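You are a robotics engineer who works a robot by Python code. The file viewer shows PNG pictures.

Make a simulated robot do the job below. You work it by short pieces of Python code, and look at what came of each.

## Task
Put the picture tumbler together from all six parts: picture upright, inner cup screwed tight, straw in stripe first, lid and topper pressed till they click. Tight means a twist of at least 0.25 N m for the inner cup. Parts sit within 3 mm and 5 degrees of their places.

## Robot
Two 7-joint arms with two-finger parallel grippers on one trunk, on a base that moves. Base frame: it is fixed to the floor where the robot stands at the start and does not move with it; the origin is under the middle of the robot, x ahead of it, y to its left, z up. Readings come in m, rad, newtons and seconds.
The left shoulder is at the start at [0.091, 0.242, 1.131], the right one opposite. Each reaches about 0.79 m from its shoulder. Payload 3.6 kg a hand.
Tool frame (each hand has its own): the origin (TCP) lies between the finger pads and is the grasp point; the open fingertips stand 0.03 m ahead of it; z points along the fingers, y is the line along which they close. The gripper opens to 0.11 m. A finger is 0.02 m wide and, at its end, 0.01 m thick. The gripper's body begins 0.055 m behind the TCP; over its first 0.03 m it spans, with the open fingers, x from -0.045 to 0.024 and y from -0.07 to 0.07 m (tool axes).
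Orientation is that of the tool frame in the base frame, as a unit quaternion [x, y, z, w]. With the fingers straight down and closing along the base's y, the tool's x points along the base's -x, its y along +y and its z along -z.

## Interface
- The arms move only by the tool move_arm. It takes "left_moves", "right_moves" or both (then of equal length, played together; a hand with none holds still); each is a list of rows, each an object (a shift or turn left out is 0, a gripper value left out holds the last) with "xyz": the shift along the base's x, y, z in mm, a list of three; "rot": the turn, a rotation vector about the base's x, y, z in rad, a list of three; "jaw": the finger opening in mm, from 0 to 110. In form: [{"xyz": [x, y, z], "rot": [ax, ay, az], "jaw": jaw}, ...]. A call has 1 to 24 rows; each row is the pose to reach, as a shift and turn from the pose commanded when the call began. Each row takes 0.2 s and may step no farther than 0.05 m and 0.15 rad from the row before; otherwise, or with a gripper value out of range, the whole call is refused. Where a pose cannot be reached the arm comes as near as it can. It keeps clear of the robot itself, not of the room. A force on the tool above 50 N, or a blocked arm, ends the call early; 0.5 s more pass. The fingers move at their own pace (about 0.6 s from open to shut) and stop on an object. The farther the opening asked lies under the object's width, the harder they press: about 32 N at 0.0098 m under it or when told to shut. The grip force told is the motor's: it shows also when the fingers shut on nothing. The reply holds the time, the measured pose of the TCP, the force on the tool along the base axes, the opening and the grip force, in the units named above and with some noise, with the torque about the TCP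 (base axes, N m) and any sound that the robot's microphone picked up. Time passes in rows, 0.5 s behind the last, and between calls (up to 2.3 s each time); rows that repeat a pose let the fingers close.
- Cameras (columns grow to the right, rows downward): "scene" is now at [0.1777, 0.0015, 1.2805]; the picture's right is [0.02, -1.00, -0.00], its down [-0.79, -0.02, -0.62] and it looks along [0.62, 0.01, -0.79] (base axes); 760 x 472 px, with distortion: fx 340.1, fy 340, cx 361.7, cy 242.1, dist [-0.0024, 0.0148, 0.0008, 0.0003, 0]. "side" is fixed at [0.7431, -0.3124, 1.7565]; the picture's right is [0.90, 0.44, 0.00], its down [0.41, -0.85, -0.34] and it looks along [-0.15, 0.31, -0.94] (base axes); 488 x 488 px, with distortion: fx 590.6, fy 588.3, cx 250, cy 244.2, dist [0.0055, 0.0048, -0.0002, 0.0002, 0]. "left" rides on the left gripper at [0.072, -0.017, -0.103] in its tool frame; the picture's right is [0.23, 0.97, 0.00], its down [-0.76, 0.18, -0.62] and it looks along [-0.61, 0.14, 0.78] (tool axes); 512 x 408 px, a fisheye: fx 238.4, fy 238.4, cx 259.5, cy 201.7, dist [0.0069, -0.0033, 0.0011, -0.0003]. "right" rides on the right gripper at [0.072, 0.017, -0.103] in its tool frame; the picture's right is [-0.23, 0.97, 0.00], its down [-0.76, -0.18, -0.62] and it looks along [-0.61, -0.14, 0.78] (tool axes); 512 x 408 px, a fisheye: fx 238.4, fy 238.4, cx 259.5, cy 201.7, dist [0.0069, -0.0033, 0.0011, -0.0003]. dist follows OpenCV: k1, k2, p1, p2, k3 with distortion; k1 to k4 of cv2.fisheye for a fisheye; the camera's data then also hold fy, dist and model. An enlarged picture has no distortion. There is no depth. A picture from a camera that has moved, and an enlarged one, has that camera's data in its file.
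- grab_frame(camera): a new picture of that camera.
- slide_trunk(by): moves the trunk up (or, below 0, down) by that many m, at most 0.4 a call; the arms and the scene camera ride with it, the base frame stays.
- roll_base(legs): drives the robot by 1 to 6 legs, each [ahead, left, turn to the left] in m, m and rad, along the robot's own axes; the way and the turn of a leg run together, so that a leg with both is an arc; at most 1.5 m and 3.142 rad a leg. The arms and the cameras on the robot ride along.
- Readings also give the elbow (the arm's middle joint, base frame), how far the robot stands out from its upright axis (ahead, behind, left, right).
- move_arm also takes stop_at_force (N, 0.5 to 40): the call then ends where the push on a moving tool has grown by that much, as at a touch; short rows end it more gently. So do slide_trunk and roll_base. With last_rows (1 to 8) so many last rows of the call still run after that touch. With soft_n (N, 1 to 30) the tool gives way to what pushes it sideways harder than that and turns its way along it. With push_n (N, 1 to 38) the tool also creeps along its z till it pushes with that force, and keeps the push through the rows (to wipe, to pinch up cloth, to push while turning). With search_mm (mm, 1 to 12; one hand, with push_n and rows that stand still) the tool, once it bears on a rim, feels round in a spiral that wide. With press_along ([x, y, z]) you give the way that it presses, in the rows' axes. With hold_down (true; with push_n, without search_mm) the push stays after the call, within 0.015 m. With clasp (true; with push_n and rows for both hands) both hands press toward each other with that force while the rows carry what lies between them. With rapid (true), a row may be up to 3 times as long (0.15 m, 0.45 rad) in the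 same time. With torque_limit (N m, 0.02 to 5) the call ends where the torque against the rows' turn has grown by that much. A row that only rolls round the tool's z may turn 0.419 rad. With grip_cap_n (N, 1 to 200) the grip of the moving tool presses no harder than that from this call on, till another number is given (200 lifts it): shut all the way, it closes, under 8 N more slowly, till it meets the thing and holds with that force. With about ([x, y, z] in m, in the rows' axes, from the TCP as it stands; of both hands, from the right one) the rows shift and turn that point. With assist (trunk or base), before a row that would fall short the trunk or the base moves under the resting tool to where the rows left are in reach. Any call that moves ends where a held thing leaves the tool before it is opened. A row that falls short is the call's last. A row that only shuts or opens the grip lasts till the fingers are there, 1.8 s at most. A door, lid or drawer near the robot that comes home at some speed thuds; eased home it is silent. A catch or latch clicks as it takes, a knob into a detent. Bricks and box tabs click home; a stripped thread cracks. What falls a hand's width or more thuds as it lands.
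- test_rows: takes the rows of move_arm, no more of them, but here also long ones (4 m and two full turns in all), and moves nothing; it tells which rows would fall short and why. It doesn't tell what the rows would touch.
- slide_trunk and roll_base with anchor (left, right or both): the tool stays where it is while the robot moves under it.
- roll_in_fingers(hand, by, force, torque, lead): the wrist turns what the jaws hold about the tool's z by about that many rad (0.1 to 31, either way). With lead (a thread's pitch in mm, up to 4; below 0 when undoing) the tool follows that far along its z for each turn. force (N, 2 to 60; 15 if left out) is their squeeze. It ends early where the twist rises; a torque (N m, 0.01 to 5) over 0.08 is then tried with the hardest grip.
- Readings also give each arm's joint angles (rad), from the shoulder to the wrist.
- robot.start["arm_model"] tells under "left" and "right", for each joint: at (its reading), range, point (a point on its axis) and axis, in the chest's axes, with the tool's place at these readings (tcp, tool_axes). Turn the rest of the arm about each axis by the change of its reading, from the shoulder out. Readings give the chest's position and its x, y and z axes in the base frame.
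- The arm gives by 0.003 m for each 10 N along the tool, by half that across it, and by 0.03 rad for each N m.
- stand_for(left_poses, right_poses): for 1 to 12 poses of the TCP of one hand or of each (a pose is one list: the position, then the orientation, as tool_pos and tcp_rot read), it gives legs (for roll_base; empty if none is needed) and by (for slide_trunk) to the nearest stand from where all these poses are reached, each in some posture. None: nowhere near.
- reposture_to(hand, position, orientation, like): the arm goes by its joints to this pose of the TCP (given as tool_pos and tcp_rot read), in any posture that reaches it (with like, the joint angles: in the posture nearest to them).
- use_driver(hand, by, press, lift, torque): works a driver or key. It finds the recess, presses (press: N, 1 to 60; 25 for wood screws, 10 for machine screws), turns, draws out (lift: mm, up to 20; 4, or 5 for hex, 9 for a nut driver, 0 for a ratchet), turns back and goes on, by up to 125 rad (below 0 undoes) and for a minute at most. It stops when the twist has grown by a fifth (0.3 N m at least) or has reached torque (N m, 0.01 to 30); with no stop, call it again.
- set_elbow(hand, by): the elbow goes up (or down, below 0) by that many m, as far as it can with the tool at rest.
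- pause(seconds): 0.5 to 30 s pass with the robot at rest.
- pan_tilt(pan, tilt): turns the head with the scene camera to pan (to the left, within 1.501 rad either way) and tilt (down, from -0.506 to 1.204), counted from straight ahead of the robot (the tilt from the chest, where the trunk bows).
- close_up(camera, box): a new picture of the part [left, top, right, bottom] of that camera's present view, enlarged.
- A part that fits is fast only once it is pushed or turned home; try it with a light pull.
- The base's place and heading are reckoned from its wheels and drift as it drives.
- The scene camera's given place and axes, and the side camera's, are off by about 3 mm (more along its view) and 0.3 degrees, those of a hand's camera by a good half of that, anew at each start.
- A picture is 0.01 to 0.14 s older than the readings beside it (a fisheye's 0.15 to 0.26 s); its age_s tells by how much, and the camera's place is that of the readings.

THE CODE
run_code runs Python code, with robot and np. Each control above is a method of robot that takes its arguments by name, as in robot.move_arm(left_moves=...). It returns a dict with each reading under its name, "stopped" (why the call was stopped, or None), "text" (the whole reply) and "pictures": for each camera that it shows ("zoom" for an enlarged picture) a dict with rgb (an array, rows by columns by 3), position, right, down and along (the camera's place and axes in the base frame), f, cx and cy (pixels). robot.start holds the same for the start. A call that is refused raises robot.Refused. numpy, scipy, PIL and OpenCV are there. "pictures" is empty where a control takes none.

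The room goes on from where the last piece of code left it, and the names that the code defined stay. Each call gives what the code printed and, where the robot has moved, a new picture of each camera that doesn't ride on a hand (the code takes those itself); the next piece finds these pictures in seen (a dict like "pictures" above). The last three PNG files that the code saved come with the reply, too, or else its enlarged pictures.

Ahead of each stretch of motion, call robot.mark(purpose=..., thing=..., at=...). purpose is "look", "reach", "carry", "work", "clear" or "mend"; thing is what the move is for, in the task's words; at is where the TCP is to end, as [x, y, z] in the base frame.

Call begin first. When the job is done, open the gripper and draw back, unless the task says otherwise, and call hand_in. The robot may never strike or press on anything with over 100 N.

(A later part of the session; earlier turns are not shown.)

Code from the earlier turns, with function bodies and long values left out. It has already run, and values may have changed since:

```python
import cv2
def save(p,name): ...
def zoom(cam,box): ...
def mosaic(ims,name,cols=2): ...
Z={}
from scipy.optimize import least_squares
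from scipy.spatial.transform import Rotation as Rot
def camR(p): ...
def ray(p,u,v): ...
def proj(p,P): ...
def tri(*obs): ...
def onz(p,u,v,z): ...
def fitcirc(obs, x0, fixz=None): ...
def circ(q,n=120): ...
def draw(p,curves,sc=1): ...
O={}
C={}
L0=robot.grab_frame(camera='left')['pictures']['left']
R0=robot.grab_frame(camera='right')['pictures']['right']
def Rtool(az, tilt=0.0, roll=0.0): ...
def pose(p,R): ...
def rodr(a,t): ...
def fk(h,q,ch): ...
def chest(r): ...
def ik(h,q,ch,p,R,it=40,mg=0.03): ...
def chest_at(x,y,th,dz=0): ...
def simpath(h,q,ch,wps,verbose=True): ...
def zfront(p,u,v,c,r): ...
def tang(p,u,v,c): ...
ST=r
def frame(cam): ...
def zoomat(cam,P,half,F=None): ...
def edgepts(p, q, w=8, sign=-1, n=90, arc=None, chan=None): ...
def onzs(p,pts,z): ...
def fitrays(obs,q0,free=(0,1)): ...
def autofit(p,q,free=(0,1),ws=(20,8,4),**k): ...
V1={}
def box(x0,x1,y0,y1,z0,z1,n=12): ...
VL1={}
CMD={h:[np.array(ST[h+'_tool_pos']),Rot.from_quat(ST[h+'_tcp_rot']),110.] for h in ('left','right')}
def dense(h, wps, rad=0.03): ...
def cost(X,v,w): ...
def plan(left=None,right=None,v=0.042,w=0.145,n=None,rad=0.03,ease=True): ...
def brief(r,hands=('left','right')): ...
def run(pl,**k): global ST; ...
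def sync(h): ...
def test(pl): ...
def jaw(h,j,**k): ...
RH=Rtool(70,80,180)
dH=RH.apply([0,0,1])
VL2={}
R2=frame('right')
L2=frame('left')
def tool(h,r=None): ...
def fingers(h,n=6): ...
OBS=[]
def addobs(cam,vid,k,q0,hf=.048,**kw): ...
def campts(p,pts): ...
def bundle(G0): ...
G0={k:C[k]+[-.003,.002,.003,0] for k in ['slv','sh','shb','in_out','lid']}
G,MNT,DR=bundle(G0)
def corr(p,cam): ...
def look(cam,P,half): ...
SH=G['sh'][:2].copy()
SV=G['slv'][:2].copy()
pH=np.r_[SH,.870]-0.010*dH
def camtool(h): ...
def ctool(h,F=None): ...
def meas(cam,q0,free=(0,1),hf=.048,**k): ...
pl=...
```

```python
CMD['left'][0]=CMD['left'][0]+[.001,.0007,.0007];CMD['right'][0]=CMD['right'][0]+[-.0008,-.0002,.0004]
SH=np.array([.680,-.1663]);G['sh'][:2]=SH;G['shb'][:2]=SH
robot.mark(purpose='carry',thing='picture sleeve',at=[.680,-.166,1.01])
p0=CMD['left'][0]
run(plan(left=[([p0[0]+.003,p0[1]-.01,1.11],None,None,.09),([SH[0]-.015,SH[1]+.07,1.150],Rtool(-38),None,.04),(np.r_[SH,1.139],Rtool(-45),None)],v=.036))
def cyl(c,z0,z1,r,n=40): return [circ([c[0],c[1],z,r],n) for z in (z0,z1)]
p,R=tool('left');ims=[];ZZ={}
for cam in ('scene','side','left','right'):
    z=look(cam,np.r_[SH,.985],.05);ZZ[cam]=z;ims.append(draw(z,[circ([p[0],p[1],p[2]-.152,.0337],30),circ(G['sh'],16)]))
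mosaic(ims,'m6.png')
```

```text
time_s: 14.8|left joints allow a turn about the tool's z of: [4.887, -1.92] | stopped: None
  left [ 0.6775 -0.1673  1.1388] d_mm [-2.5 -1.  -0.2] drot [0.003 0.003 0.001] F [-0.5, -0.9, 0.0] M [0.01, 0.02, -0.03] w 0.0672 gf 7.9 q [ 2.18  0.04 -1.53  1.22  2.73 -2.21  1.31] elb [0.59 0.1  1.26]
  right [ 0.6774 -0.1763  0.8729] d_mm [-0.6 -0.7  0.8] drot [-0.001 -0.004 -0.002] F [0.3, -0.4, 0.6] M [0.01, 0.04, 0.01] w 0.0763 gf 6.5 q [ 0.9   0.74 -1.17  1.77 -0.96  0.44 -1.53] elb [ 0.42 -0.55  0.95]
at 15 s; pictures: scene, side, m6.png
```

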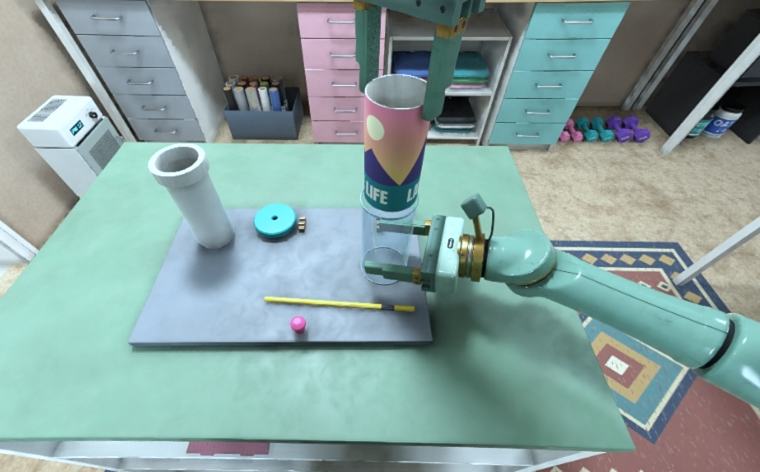

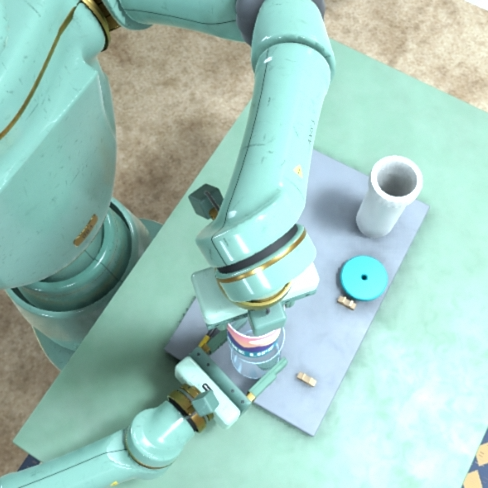

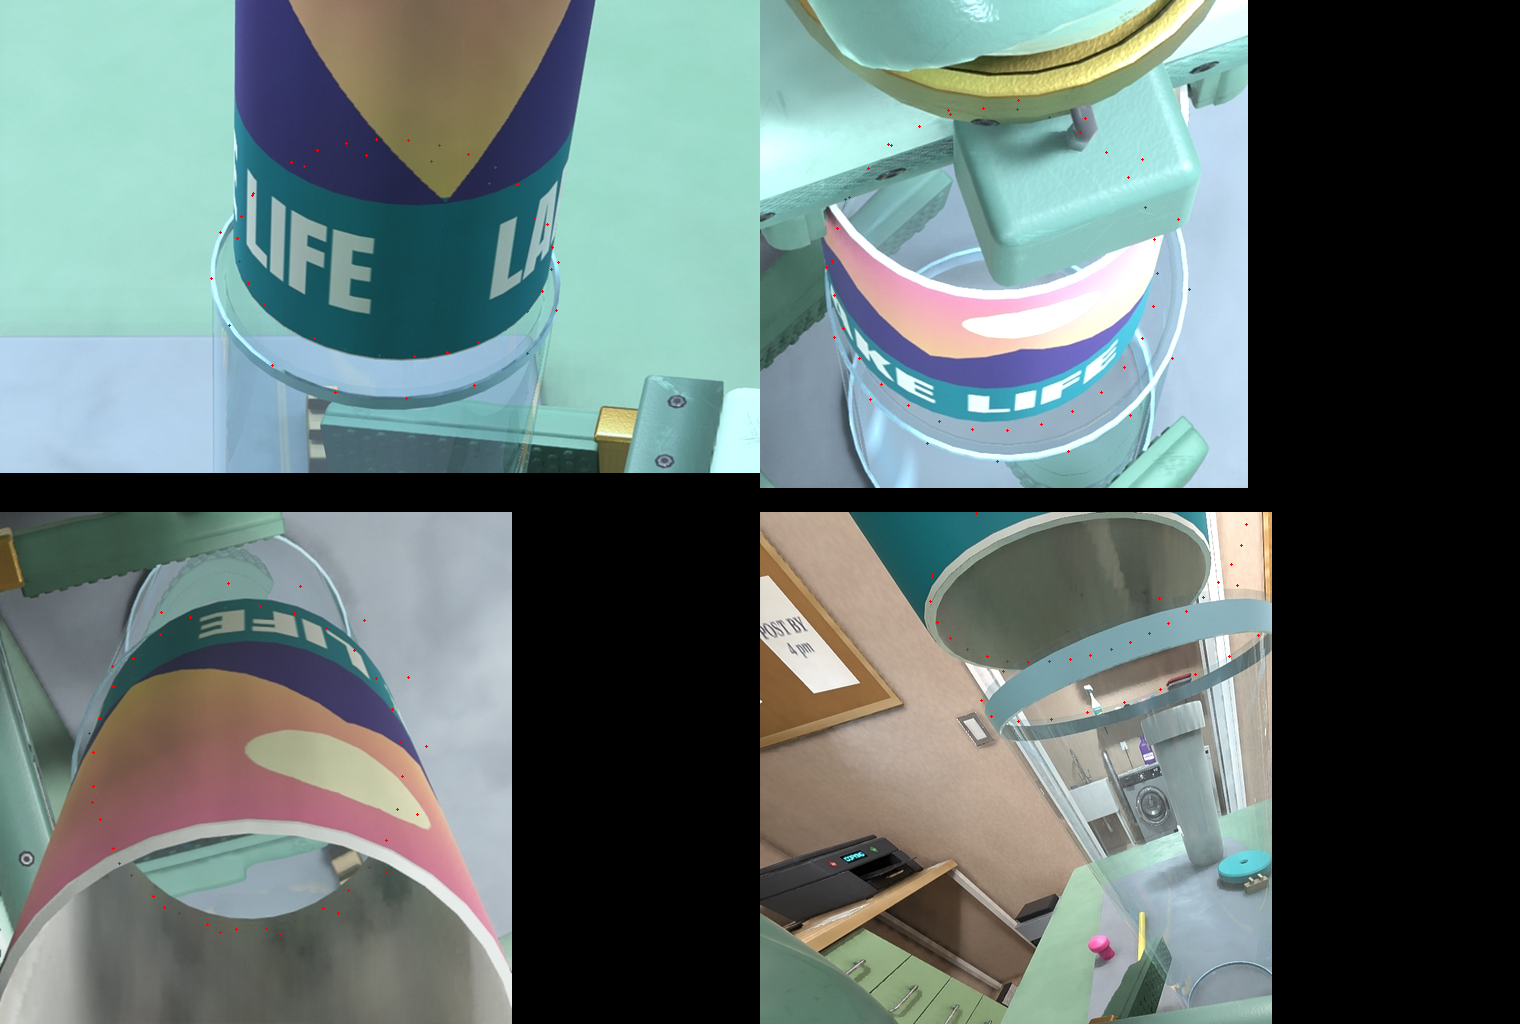

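```python
def facing(p,c,half=70):
    a=np.degrees(np.arctan2(p['position'][1]-c[1],p['position'][0]-c[0]))
    return lambda t: abs((t-a+180)%360-180)<half
def drawpts(im,pts,col=(255,255,0)):
    for u,v in pts: cv2.circle(im,(int(round(u)),int(round(v))),1,col,-1)
    return im
def joint(pics,q0,free=(0,1,2),halfs=None,ws=(14,7,4),**k):
    q=np.array(q0,float)
    for w in ws:
        obs=[(p,edgepts(p,q,w,arc=facing(p,q,h) if h else None,**k)) for p,h in zip(pics,halfs or [None]*len(pics))]
        obs=[o for o in obs if len(o[1])];q,e=fitrays(obs,q,free)
    print(q,e,[len(o[1]) for o in obs]);return q,[drawpts(draw(p,[circ(q,30)]),pts) for p,pts in obs]
qs,i1=joint([ZZ['scene'],ZZ['side']],G['sh'],halfs=[95,100])
qb,i2=joint([ZZ['scene'],ZZ['side']],[.6757,-.1665,.987,.0336],halfs=[65,60],sign=1)
zt=[look(c,[.677,-.167,1.122],.05) for c in ('scene','side')]
qt,i3=joint(zt,[.677,-.167,1.122,.0337],halfs=[None,60])
mosaic(i1+i2+i3,'m6.png')
print('bottom-shell',(qb-qs)*1000,'top-bottom',(qt-qb)*1000)
```

```text
[ 0.6797 -0.1662  0.9773  0.0382] 0.15 [41, 45]
[ 0.6757 -0.1664  0.9878  0.0336] 0.05 [32, 25]
[ 0.6763 -0.1665  1.1215  0.0337] 0.1 [67, 21]
bottom-shell [-4.0598 -0.2098 10.4608 -4.5999] top-bottom [  0.5999  -0.0893 133.6608   0.1   ]
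at 15 s; pictures: m6.png
```

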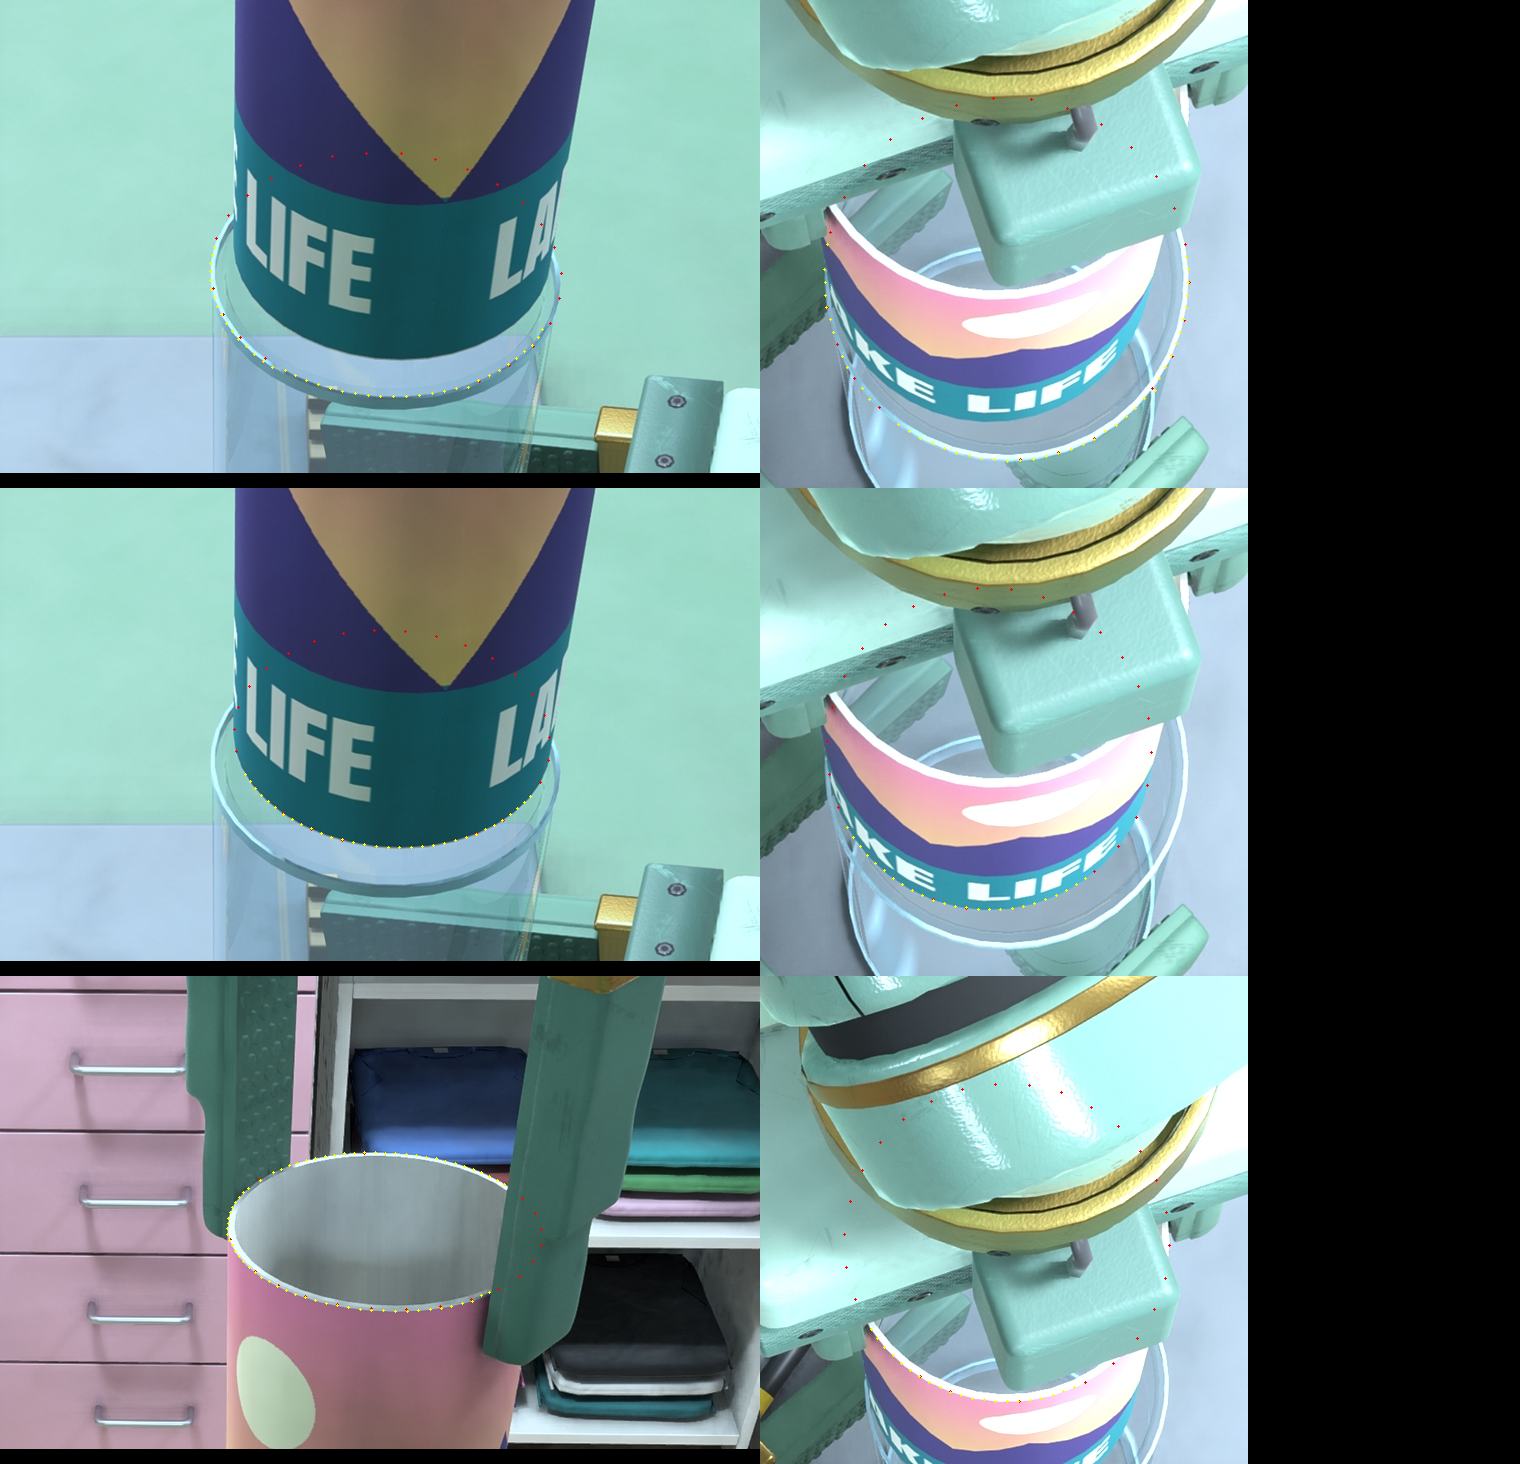

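```python
p0=CMD['left'][0].copy();xy=p0[:2]+[.0036,.0002]
r=run(plan(left=[(np.r_[xy,p0[2]-.004],None,None,.002),(np.r_[xy,p0[2]-.024],None,None)],v=.005,ease=False),stop_at_force=3)
z2s=[look(c,np.r_[SH,.97],.05) for c in ('scene','side')]
zt=[look('scene',np.r_[SH,1.098],.05)]
qt,i3=joint(zt,np.r_[SH,ST['left_tool_pos'][2]-.017,.0337])
mosaic([z['rgb'] for z in z2s]+i3+[look('right',np.r_[SH,.97],.05)['rgb']],'m6.png')
```

```text
time_s: 16.5|left joints allow a turn about the tool's z of: [4.887, -1.92] | stopped: None
  left [ 0.6823 -0.1664  1.1146] d_mm [-1.3 -0.3 -0.4] drot [-0.     0.004  0.004] F [-0.4, -0.3, -0.7] M [-0.07, 0.09, 0.03] w 0.0672 gf 7.5 q [ 2.12  0.06 -1.53  1.25  2.66 -2.17  1.29] elb [0.6  0.1  1.24]
  right [ 0.6774 -0.1762  0.8729] d_mm [-0.6 -0.6  0.8] drot [ 0.    -0.003 -0.001] F [0.2, 0.4, -0.6] M [-0.01, 0.05, -0.01] w 0.0763 gf 6.6 q [ 0.9   0.74 -1.17  1.77 -0.96  0.43 -1.53] elb [ 0.42 -0.55  0.95]
[ 0.6807 -0.1649  1.0985  0.0337] 0.06 [67]
at 16 s; pictures: scene, side, m6.png
```

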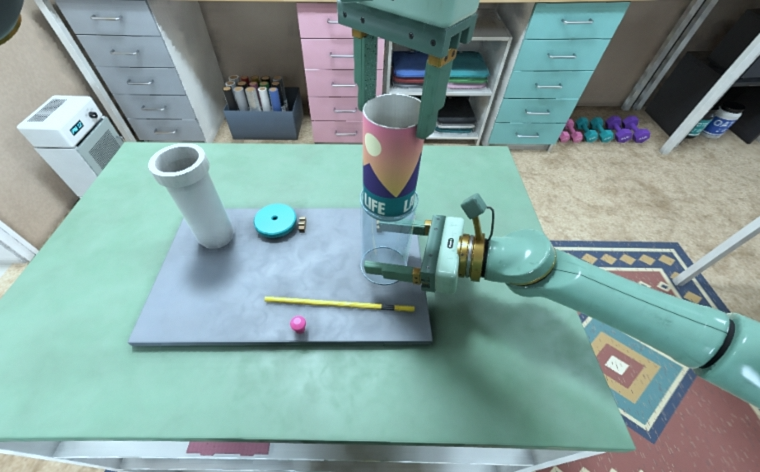

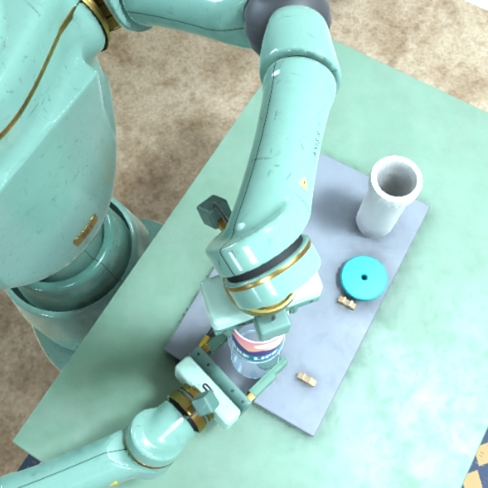

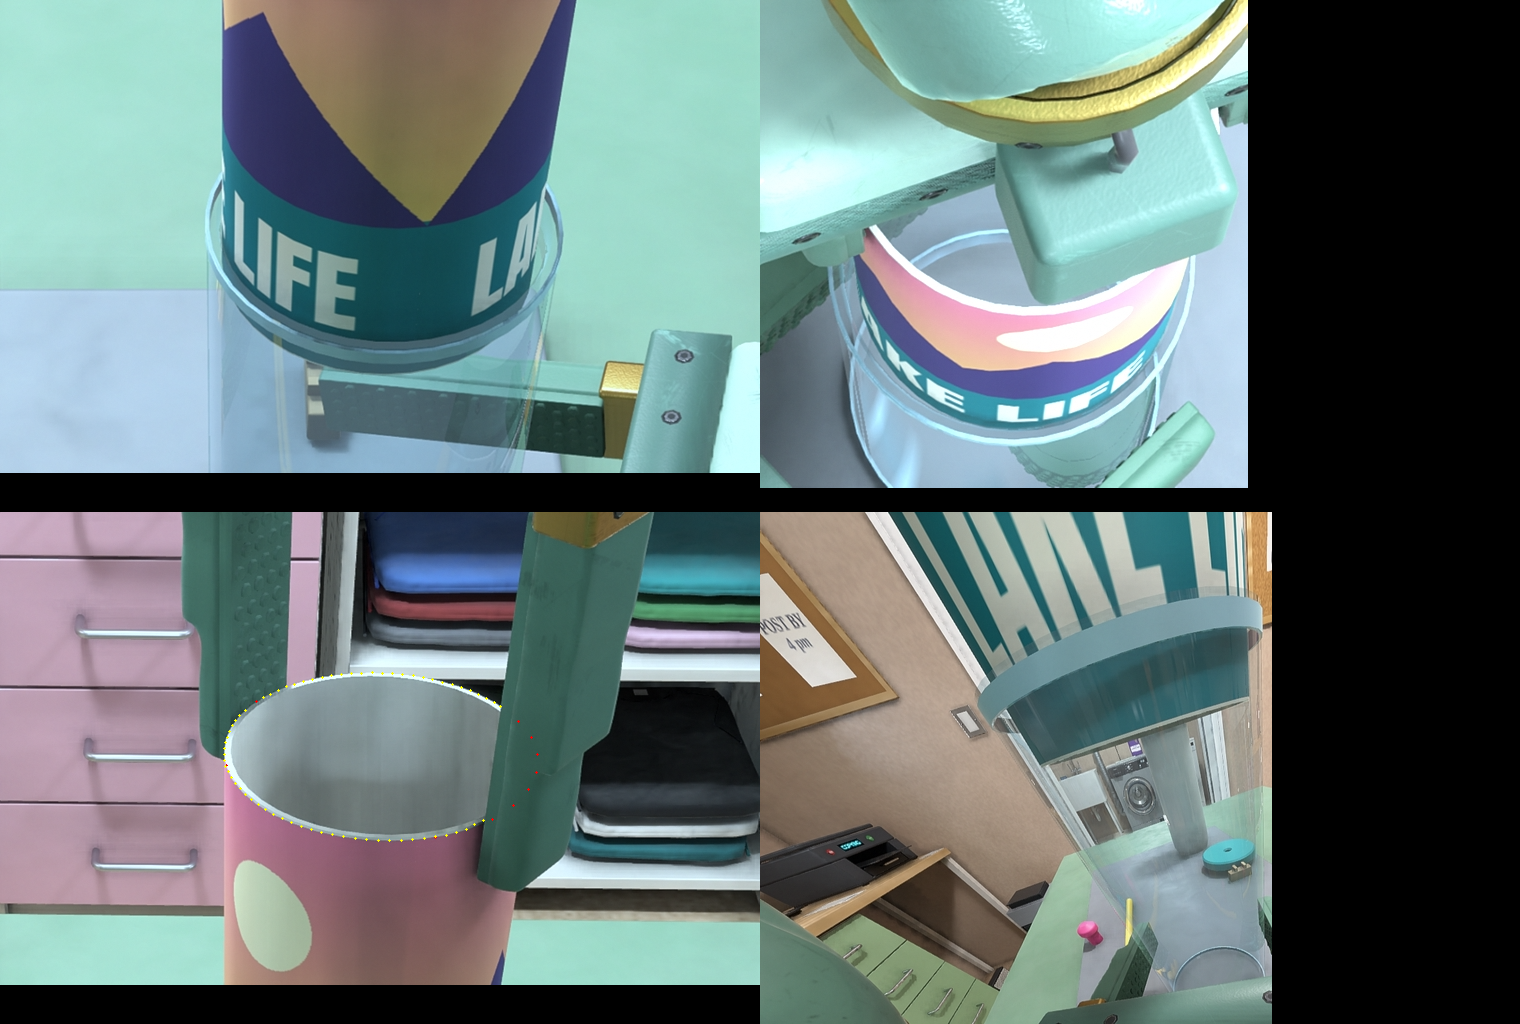

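```python
xy=CMD['left'][0][:2]+[-.001,-.0007]
run(plan(left=[(np.r_[xy,1.012],None,None)],v=.02))
robot.mark(purpose='clear',thing='picture sleeve',at=[.680,-.166,1.012])
jaw('left',80)
zz=[look(c,np.r_[SH,.9],.1) for c in ('scene','side')]
mosaic([z['rgb'] for z in zz]+[frame('left')['rgb'],frame('right')['rgb']],'m6.png')
IC=G['in_out'][:2]
pl=plan(left=[(np.r_[xy,1.06],None,90,.04),(np.r_[IC,1.075],Rtool(-25),96,.04),(np.r_[IC,1.035],None,96)]);test(pl)
```

```text
time_s: 18.8|left joints allow a turn about the tool's z of: [4.887, -2.269]|stopped in row 7 (left hand): the held thing left the tool; the commanded pose is now the measured one | stopped: stopped in row 7 (left hand): the held thing left the tool; the commanded pose is now the measured one
  left [ 0.6822 -0.1662  1.0111] d_mm [-0.4  0.6 -0.9] drot [ 0.004 -0.002  0.003] F [0.6, -0.1, -0.5] M [-0.01, 0.0, 0.02] w 0.0553 gf 0.1 q [ 1.9   0.1  -1.54  1.41  2.37 -2.01  1.29] elb [0.62 0.11 1.18]
  right [ 0.6773 -0.1763  0.8729] d_mm [-0.7 -0.7  0.8] drot [ 0.001 -0.004  0.   ] F [-0.2, 0.4, 0.6] M [0.04, 0.01, 0.01] w 0.0763 gf 6.5 q [ 0.89  0.74 -1.17  1.77 -0.96  0.44 -1.53] elb [ 0.42 -0.55  0.95]
time_s: 19.6|left joints allow a turn about the tool's z of: [4.887, -2.269] | stopped: None
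  left [ 0.6806 -0.1672  1.0117] d_mm [-1.6 -1.   0.6] drot [-0.002 -0.004 -0.   ] F [0.1, -0.3, 0.3] M [0.02, 0.01, 0.03] w 0.0802 gf 0.1 q [ 1.9   0.1  -1.54  1.41  2.36 -2.01  1.29] elb [0.62 0.11 1.18]
  right [ 0.6773 -0.1763  0.8729] d_mm [-0.7 -0.7  0.8] drot [ 0.003 -0.005 -0.002] F [0.4, -0.4, 0.0] M [0.02, 0.02, 0.02] w 0.0763 gf 6.4 q [ 0.89  0.74 -1.17  1.77 -0.96  0.44 -1.53] elb [ 0.42 -0.55  0.95]
rows [10] every row is in reach
at 20 s; pictures: scene, side, m6.png
```

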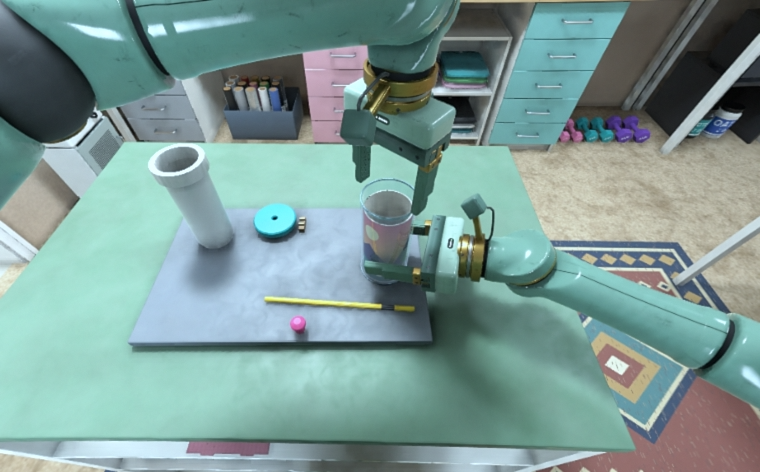

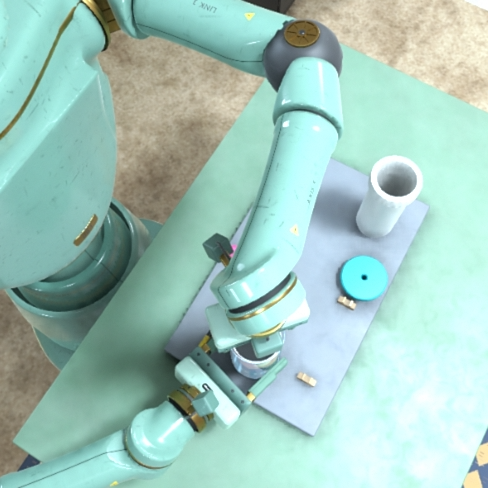

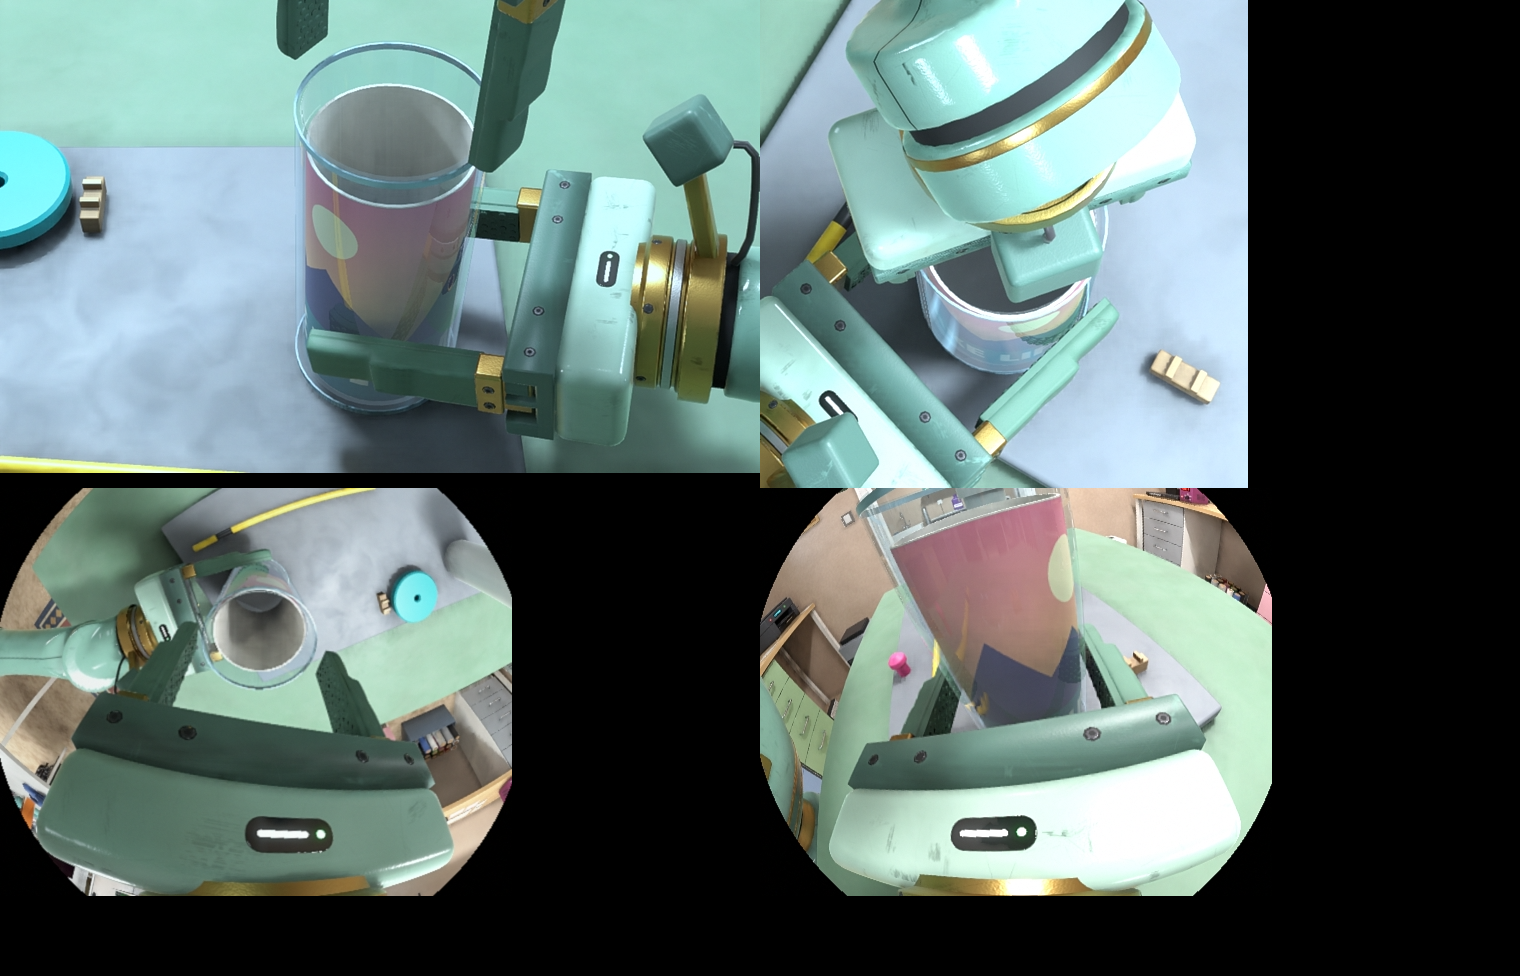

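```python
zz=[look(c,np.r_[SH,.965],.05) for c in ('scene','left')]
qv,i1=joint(zz,np.r_[SH,.956,.0337],ws=(10,5,3));qs,i2=joint(zz,G['sh'],ws=(10,5,3))
CMD['left'][0]=(CMD['left'][0]+tool('left')[0]+ctool('left')[0])/3;CMD['left'][1]=Rtool(-45)
xy=CMD['left'][0][:2]
robot.mark(purpose='reach',thing='inner cup',at=[.763,.124,1.002])
run(plan(left=[(np.r_[xy,1.06],None,90,.04),(np.r_[IC,1.08],Rtool(-25),96,.04),(np.r_[IC,1.032],None,96)]))
ims=[]
for cam in ('scene','left'):
    q,z,pts=meas(cam,G['in_out'],free=(0,1,2));ims.append(draw(z,[circ(q,30)]+fingers('left',3)))
print(ctool('left')[0])
zz=[look(c,np.r_[SH,.965],.05) for c in ('scene','side')]
qv,i1=joint(zz,np.r_[SH,.956,.0337],ws=(10,5,3));qs,i2=joint(zz,G['sh'],ws=(10,5,3))
mosaic(ims+i1,'m6.png')
```

```text
[ 0.6811 -0.1672  0.9569  0.0337] 0.09 [54, 82]
[ 0.6803 -0.167   0.9756  0.0382] 0.08 [47, 68]
time_s: 21.9|left joints allow a turn about the tool's z of: [4.712, -2.269] | stopped: None
  left [0.7604 0.125  1.0331] d_mm [-2.8  0.7  1.1] drot [0.    0.    0.003] F [-0.5, 0.0, 0.1] M [-0.03, -0.03, 0.01] w 0.0952 gf 0.0 q [ 1.93  0.79 -1.55  1.52  2.42 -2.13  1.13] elb [0.56 0.32 1.17]
  right [ 0.6774 -0.1761  0.8729] d_mm [-0.6 -0.5  0.8] drot [ 0.001 -0.004  0.   ] F [-0.9, 0.1, 0.6] M [0.03, 0.01, 0.01] w 0.0763 gf 6.3 q [ 0.89  0.74 -1.17  1.77 -0.96  0.44 -1.53] elb [ 0.42 -0.55  0.95]
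  scene [0.764  0.1245 0.988  0.0369] 0.01 49
  left [0.7647 0.1236 0.9782 0.0369] 0.04 75
[0.7623 0.1243 1.032 ]
[ 0.6807 -0.1662  0.9576  0.0337] 0.05 [86, 80]
[ 0.6798 -0.1659  0.9765  0.0382] 0.05 [90, 90]
at 22 s; pictures: scene, side, m6.png
```

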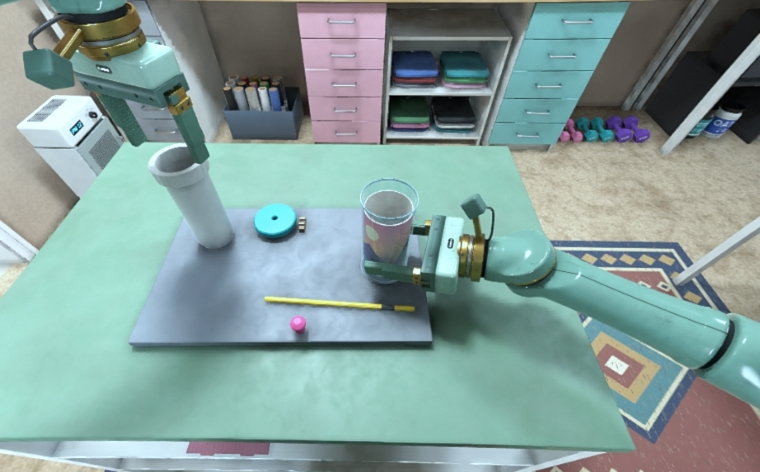

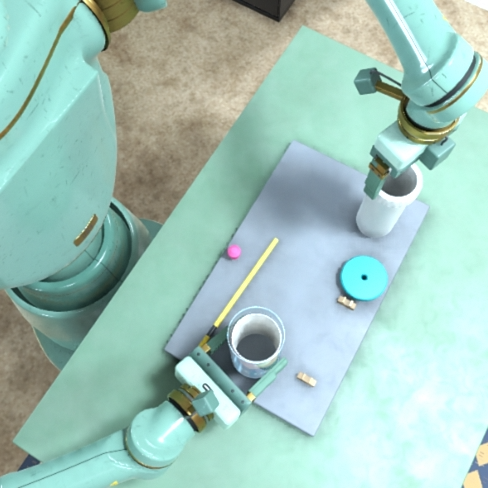

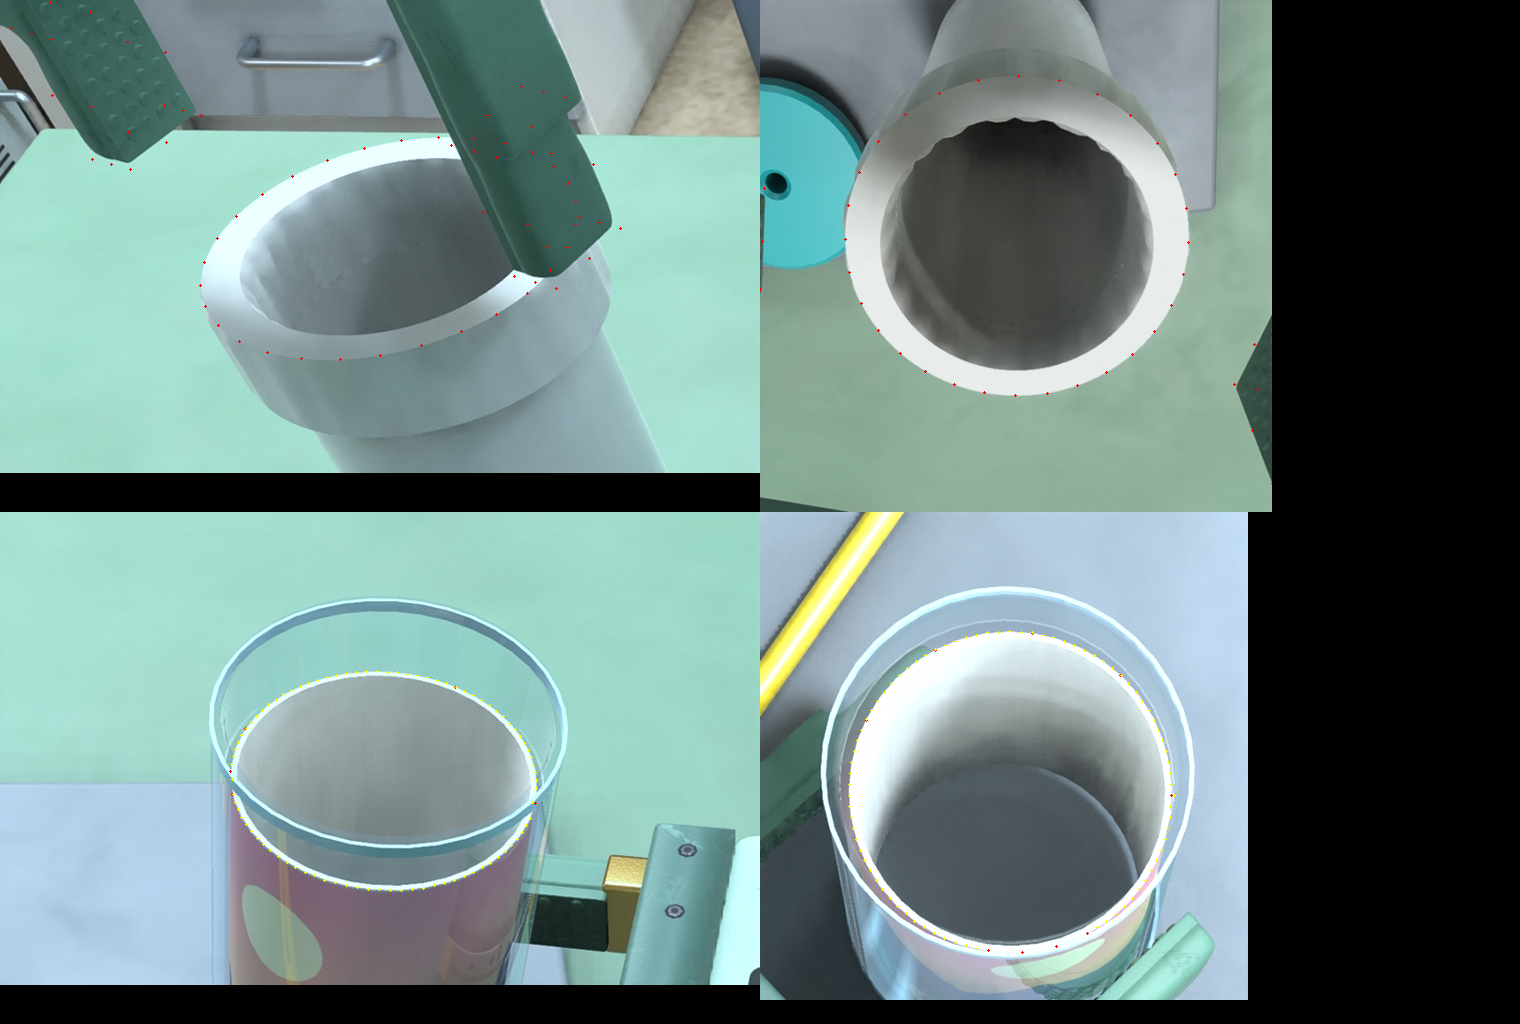

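```python
ims=[]
for cam in ('scene','left'):
    q,z,pts=meas(cam,G['in_out'],free=(0,1,2));ims.append(draw(z,[circ(q,30)]+fingers('left',3)));print(z['age_s'])
print(ctool('left')[0],CMD['left'][0])
mosaic(ims,'m6.png')
```

```text
scene [0.764  0.1245 0.988  0.0369] 0.01 50
0.019
  left [0.7647 0.1236 0.9782 0.0369] 0.04 75
0.207
[0.7623 0.1243 1.032 ] [0.7632 0.1243 1.032 ]
at 22 s; pictures: m6.png
```

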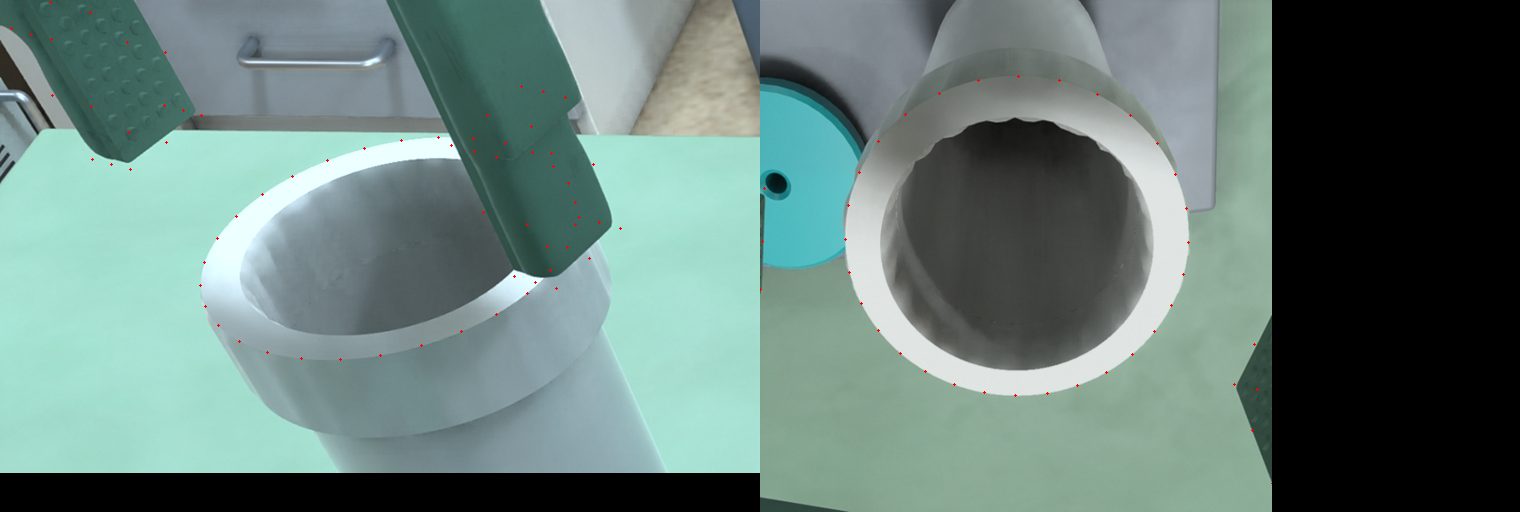

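```python
def plan(left=None,right=None,v=0.042,w=0.145,n=None,rad=0.03,ease=True,tail=False):
    D={h:dense(h,x,rad) for h,x in (('left',left),('right',right)) if x};S={h:cost(D[h],v,w) for h in D}
    L=max(s[-1] for s in S.values());n=n or max(1,int(np.ceil(L+(0.9 if ease and L>1 else 0))))
    st=np.ones(n)
    if ease and n>=3: st[0]=.6;st[-1]=.5
    if tail: st=np.r_[st,0.04]
    f=np.cumsum(st)/st.sum();out={};end={}
    for h in D:
        Y=np.array([np.interp(f*S[h][-1],S[h],D[h][:,k]) for k in range(8)]).T;rows=[];prev=np.zeros(3)
        for y in Y:
            rv=(Rot.from_quat(y[3:7])*CMD[h][1].inv()).as_rotvec();m=np.linalg.norm(rv)
            if m>1e-6:
                alt=rv*(1-2*np.pi/m)
                if np.linalg.norm(alt-prev)<np.linalg.norm(rv-prev):rv=alt
            prev=rv;rows.append(dict(xyz=[round(float(a),2) for a in (y[:3]-CMD[h][0])*1000],rot=[round(float(a),5) for a in rv],jaw=round(float(np.clip(y[7],0,110)),1)))
        out[h+'_moves']=rows;end[h]=[Y[-1,:3],Rot.from_quat(Y[-1,3:7]),float(Y[-1,7])]
    return out,end
IC=np.array([.7648,.1241])
run(plan(left=[(np.r_[IC,1.002],None,88)],v=.018))
run(plan(left=[(np.r_[IC,1.002],None,0)],right=[(CMD['right'][0],None,0)],n=1),grip_cap_n=25)
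q,z,pts=meas('left',G['in_out'],free=(0,1,2));p,R=ctool('left');print('cup in tool',R.inv().apply(q[:3]-p))
meas('scene',G['in_out']);meas('scene',G['sh']);meas('side',G['sh'])
pl=plan(left=[([IC[0]-.006,IC[1]-.01,1.13],None,None,.08),([SH[0]+.015,SH[1]+.08,1.183],Rtool(-40),None,.04),(np.r_[SH+[.002,0],1.172],Rtool(-45),None)],tail=True);test(pl)
```

```text
time_s: 22.8|left joints allow a turn about the tool's z of: [4.538, -2.269] | stopped: None
  left [0.764  0.1242 1.002 ] d_mm [-0.8  0.1  0. ] drot [ 0.002 -0.002  0.003] F [-0.3, 0.2, 0.8] M [-0.02, 0.02, 0.0] w 0.0889 gf 0.1 q [ 1.86  0.79 -1.54  1.54  2.33 -2.06  1.1 ] elb [0.56 0.32 1.16]
  right [ 0.6773 -0.1761  0.8729] d_mm [-0.7 -0.5  0.8] drot [-0.001 -0.004 -0.002] F [0.2, -0.6, -0.4] M [0.01, 0.04, 0.01] w 0.0763 gf 6.4 q [ 0.89  0.74 -1.17  1.77 -0.96  0.44 -1.53] elb [ 0.42 -0.55  0.95]
time_s: 23.8|left joints allow a turn about the tool's z of: [4.538, -2.269]|right joints allow a turn about the tool's z of: [6.283, -1.571] | stopped: None
  left [0.7641 0.124  1.0024] d_mm [-0.7 -0.1  0.4] drot [-0.003 -0.003  0.003] F [0.1, 0.0, 1.7] M [-0.03, -0.01, 0.01] w 0.0752 gf 25.5 q [ 1.86  0.79 -1.54  1.54  2.33 -2.06  1.1 ] elb [0.56 0.31 1.16]
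  right [ 0.6765 -0.1764  0.8723] d_mm [-1.5 -0.8  0.2] drot [ 0.001 -0.005 -0.004] F [-0.3, 0.0, 0.2] M [0.02, 0.05, -0.01] w 0.0757 gf 24.3 q [ 0.89  0.74 -1.17  1.77 -0.96  0.43 -1.53] elb [ 0.42 -0.55  0.95]
  left [0.7637 0.1252 0.9879 0.0369] 0.03 54
cup in tool [0.0009 0.0002 0.0151]
  scene [0.7633 0.1237 0.9883 0.0369] 0.08 27
  scene [ 0.6792 -0.1657  0.9763  0.0382] 0.05 90
  side [ 0.6791 -0.1656  0.9763  0.0382] 0.05 89
rows [12] every row is in reach
at 24 s; pictures: scene, side, 168_zoom.png, 170_zoom.png, 172_zoom.png
```

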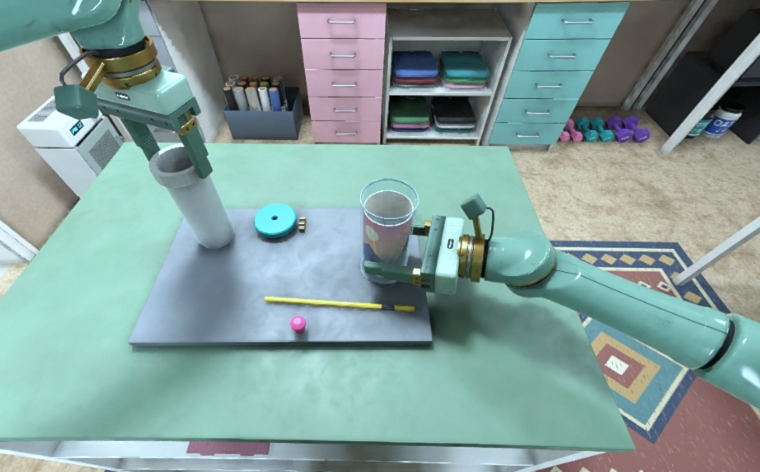

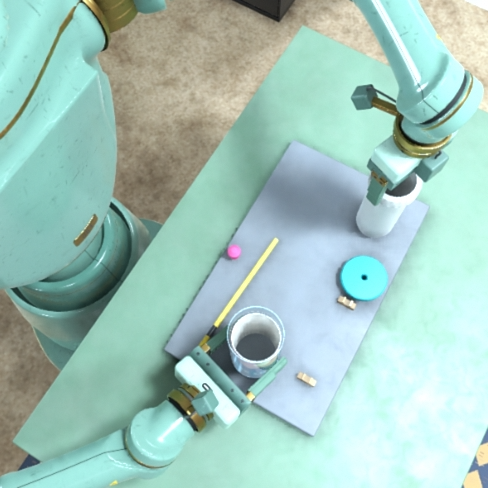

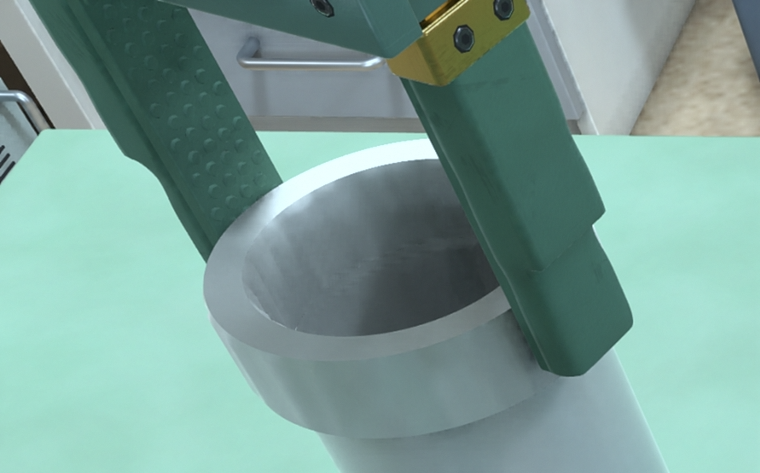

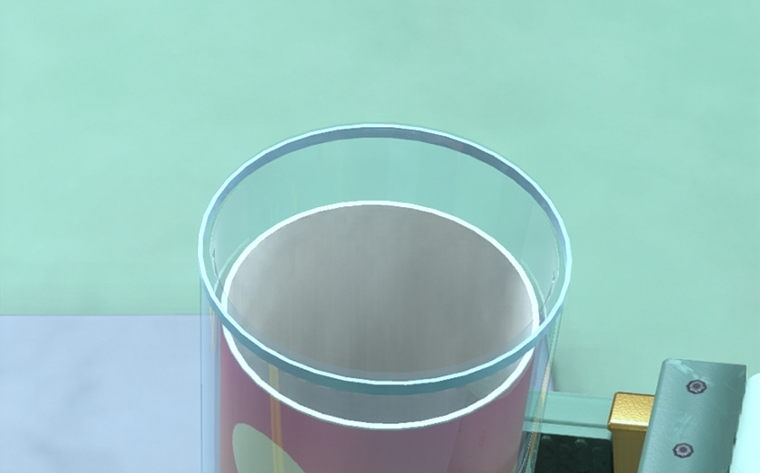

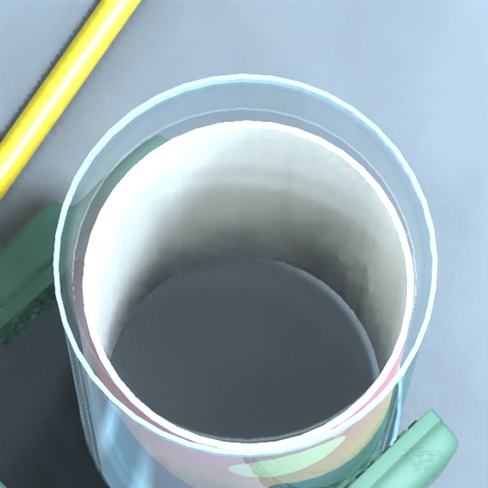

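```python
SH=np.array([.6792,-.1657]);G['sh'][:2]=SH
robot.mark(purpose='carry',thing='inner cup',at=[.679,-.166,1.015])
run(plan(left=[([IC[0]-.006,IC[1]-.01,1.13],None,None,.08),([SH[0]+.015,SH[1]+.08,1.184],Rtool(-40),None,.04),(np.r_[SH+[.003,0],1.173],Rtool(-45),None)],tail=True,v=.038))
p,R=tool('left');ims=[];ZZ={}
for cam in ('scene','side','left','right'):
    z=look(cam,np.r_[SH,.985],.05);ZZ[cam]=z;ims.append(draw(z,[circ([p[0],p[1],p[2]-.185,.0311],30),circ(G['sh'],16)]))
mosaic(ims,'m6.png')
```

```text
time_s: 27.5|left joints allow a turn about the tool's z of: [4.712, -1.745] | stopped: None
  left [ 0.6822 -0.1666  1.1738] d_mm [ 0.  -0.9  0.8] drot [ 0.004 -0.002 -0.   ] F [0.3, 0.0, -1.6] M [-0.01, 0.0, 0.0] w 0.0752 gf 25.2 q [ 2.22  0.01 -1.48  1.11  2.82 -2.35  1.35] elb [0.58 0.08 1.27]
  right [ 0.6772 -0.1765  0.8724] d_mm [-0.8 -0.9  0.3] drot [ 0.001 -0.005 -0.004] F [-0.3, 1.2, 0.6] M [-0.01, 0.04, 0.02] w 0.0757 gf 25.1 q [ 0.89  0.74 -1.17  1.77 -0.96  0.44 -1.53] elb [ 0.42 -0.55  0.95]
at 28 s; pictures: scene, side, m6.png
```

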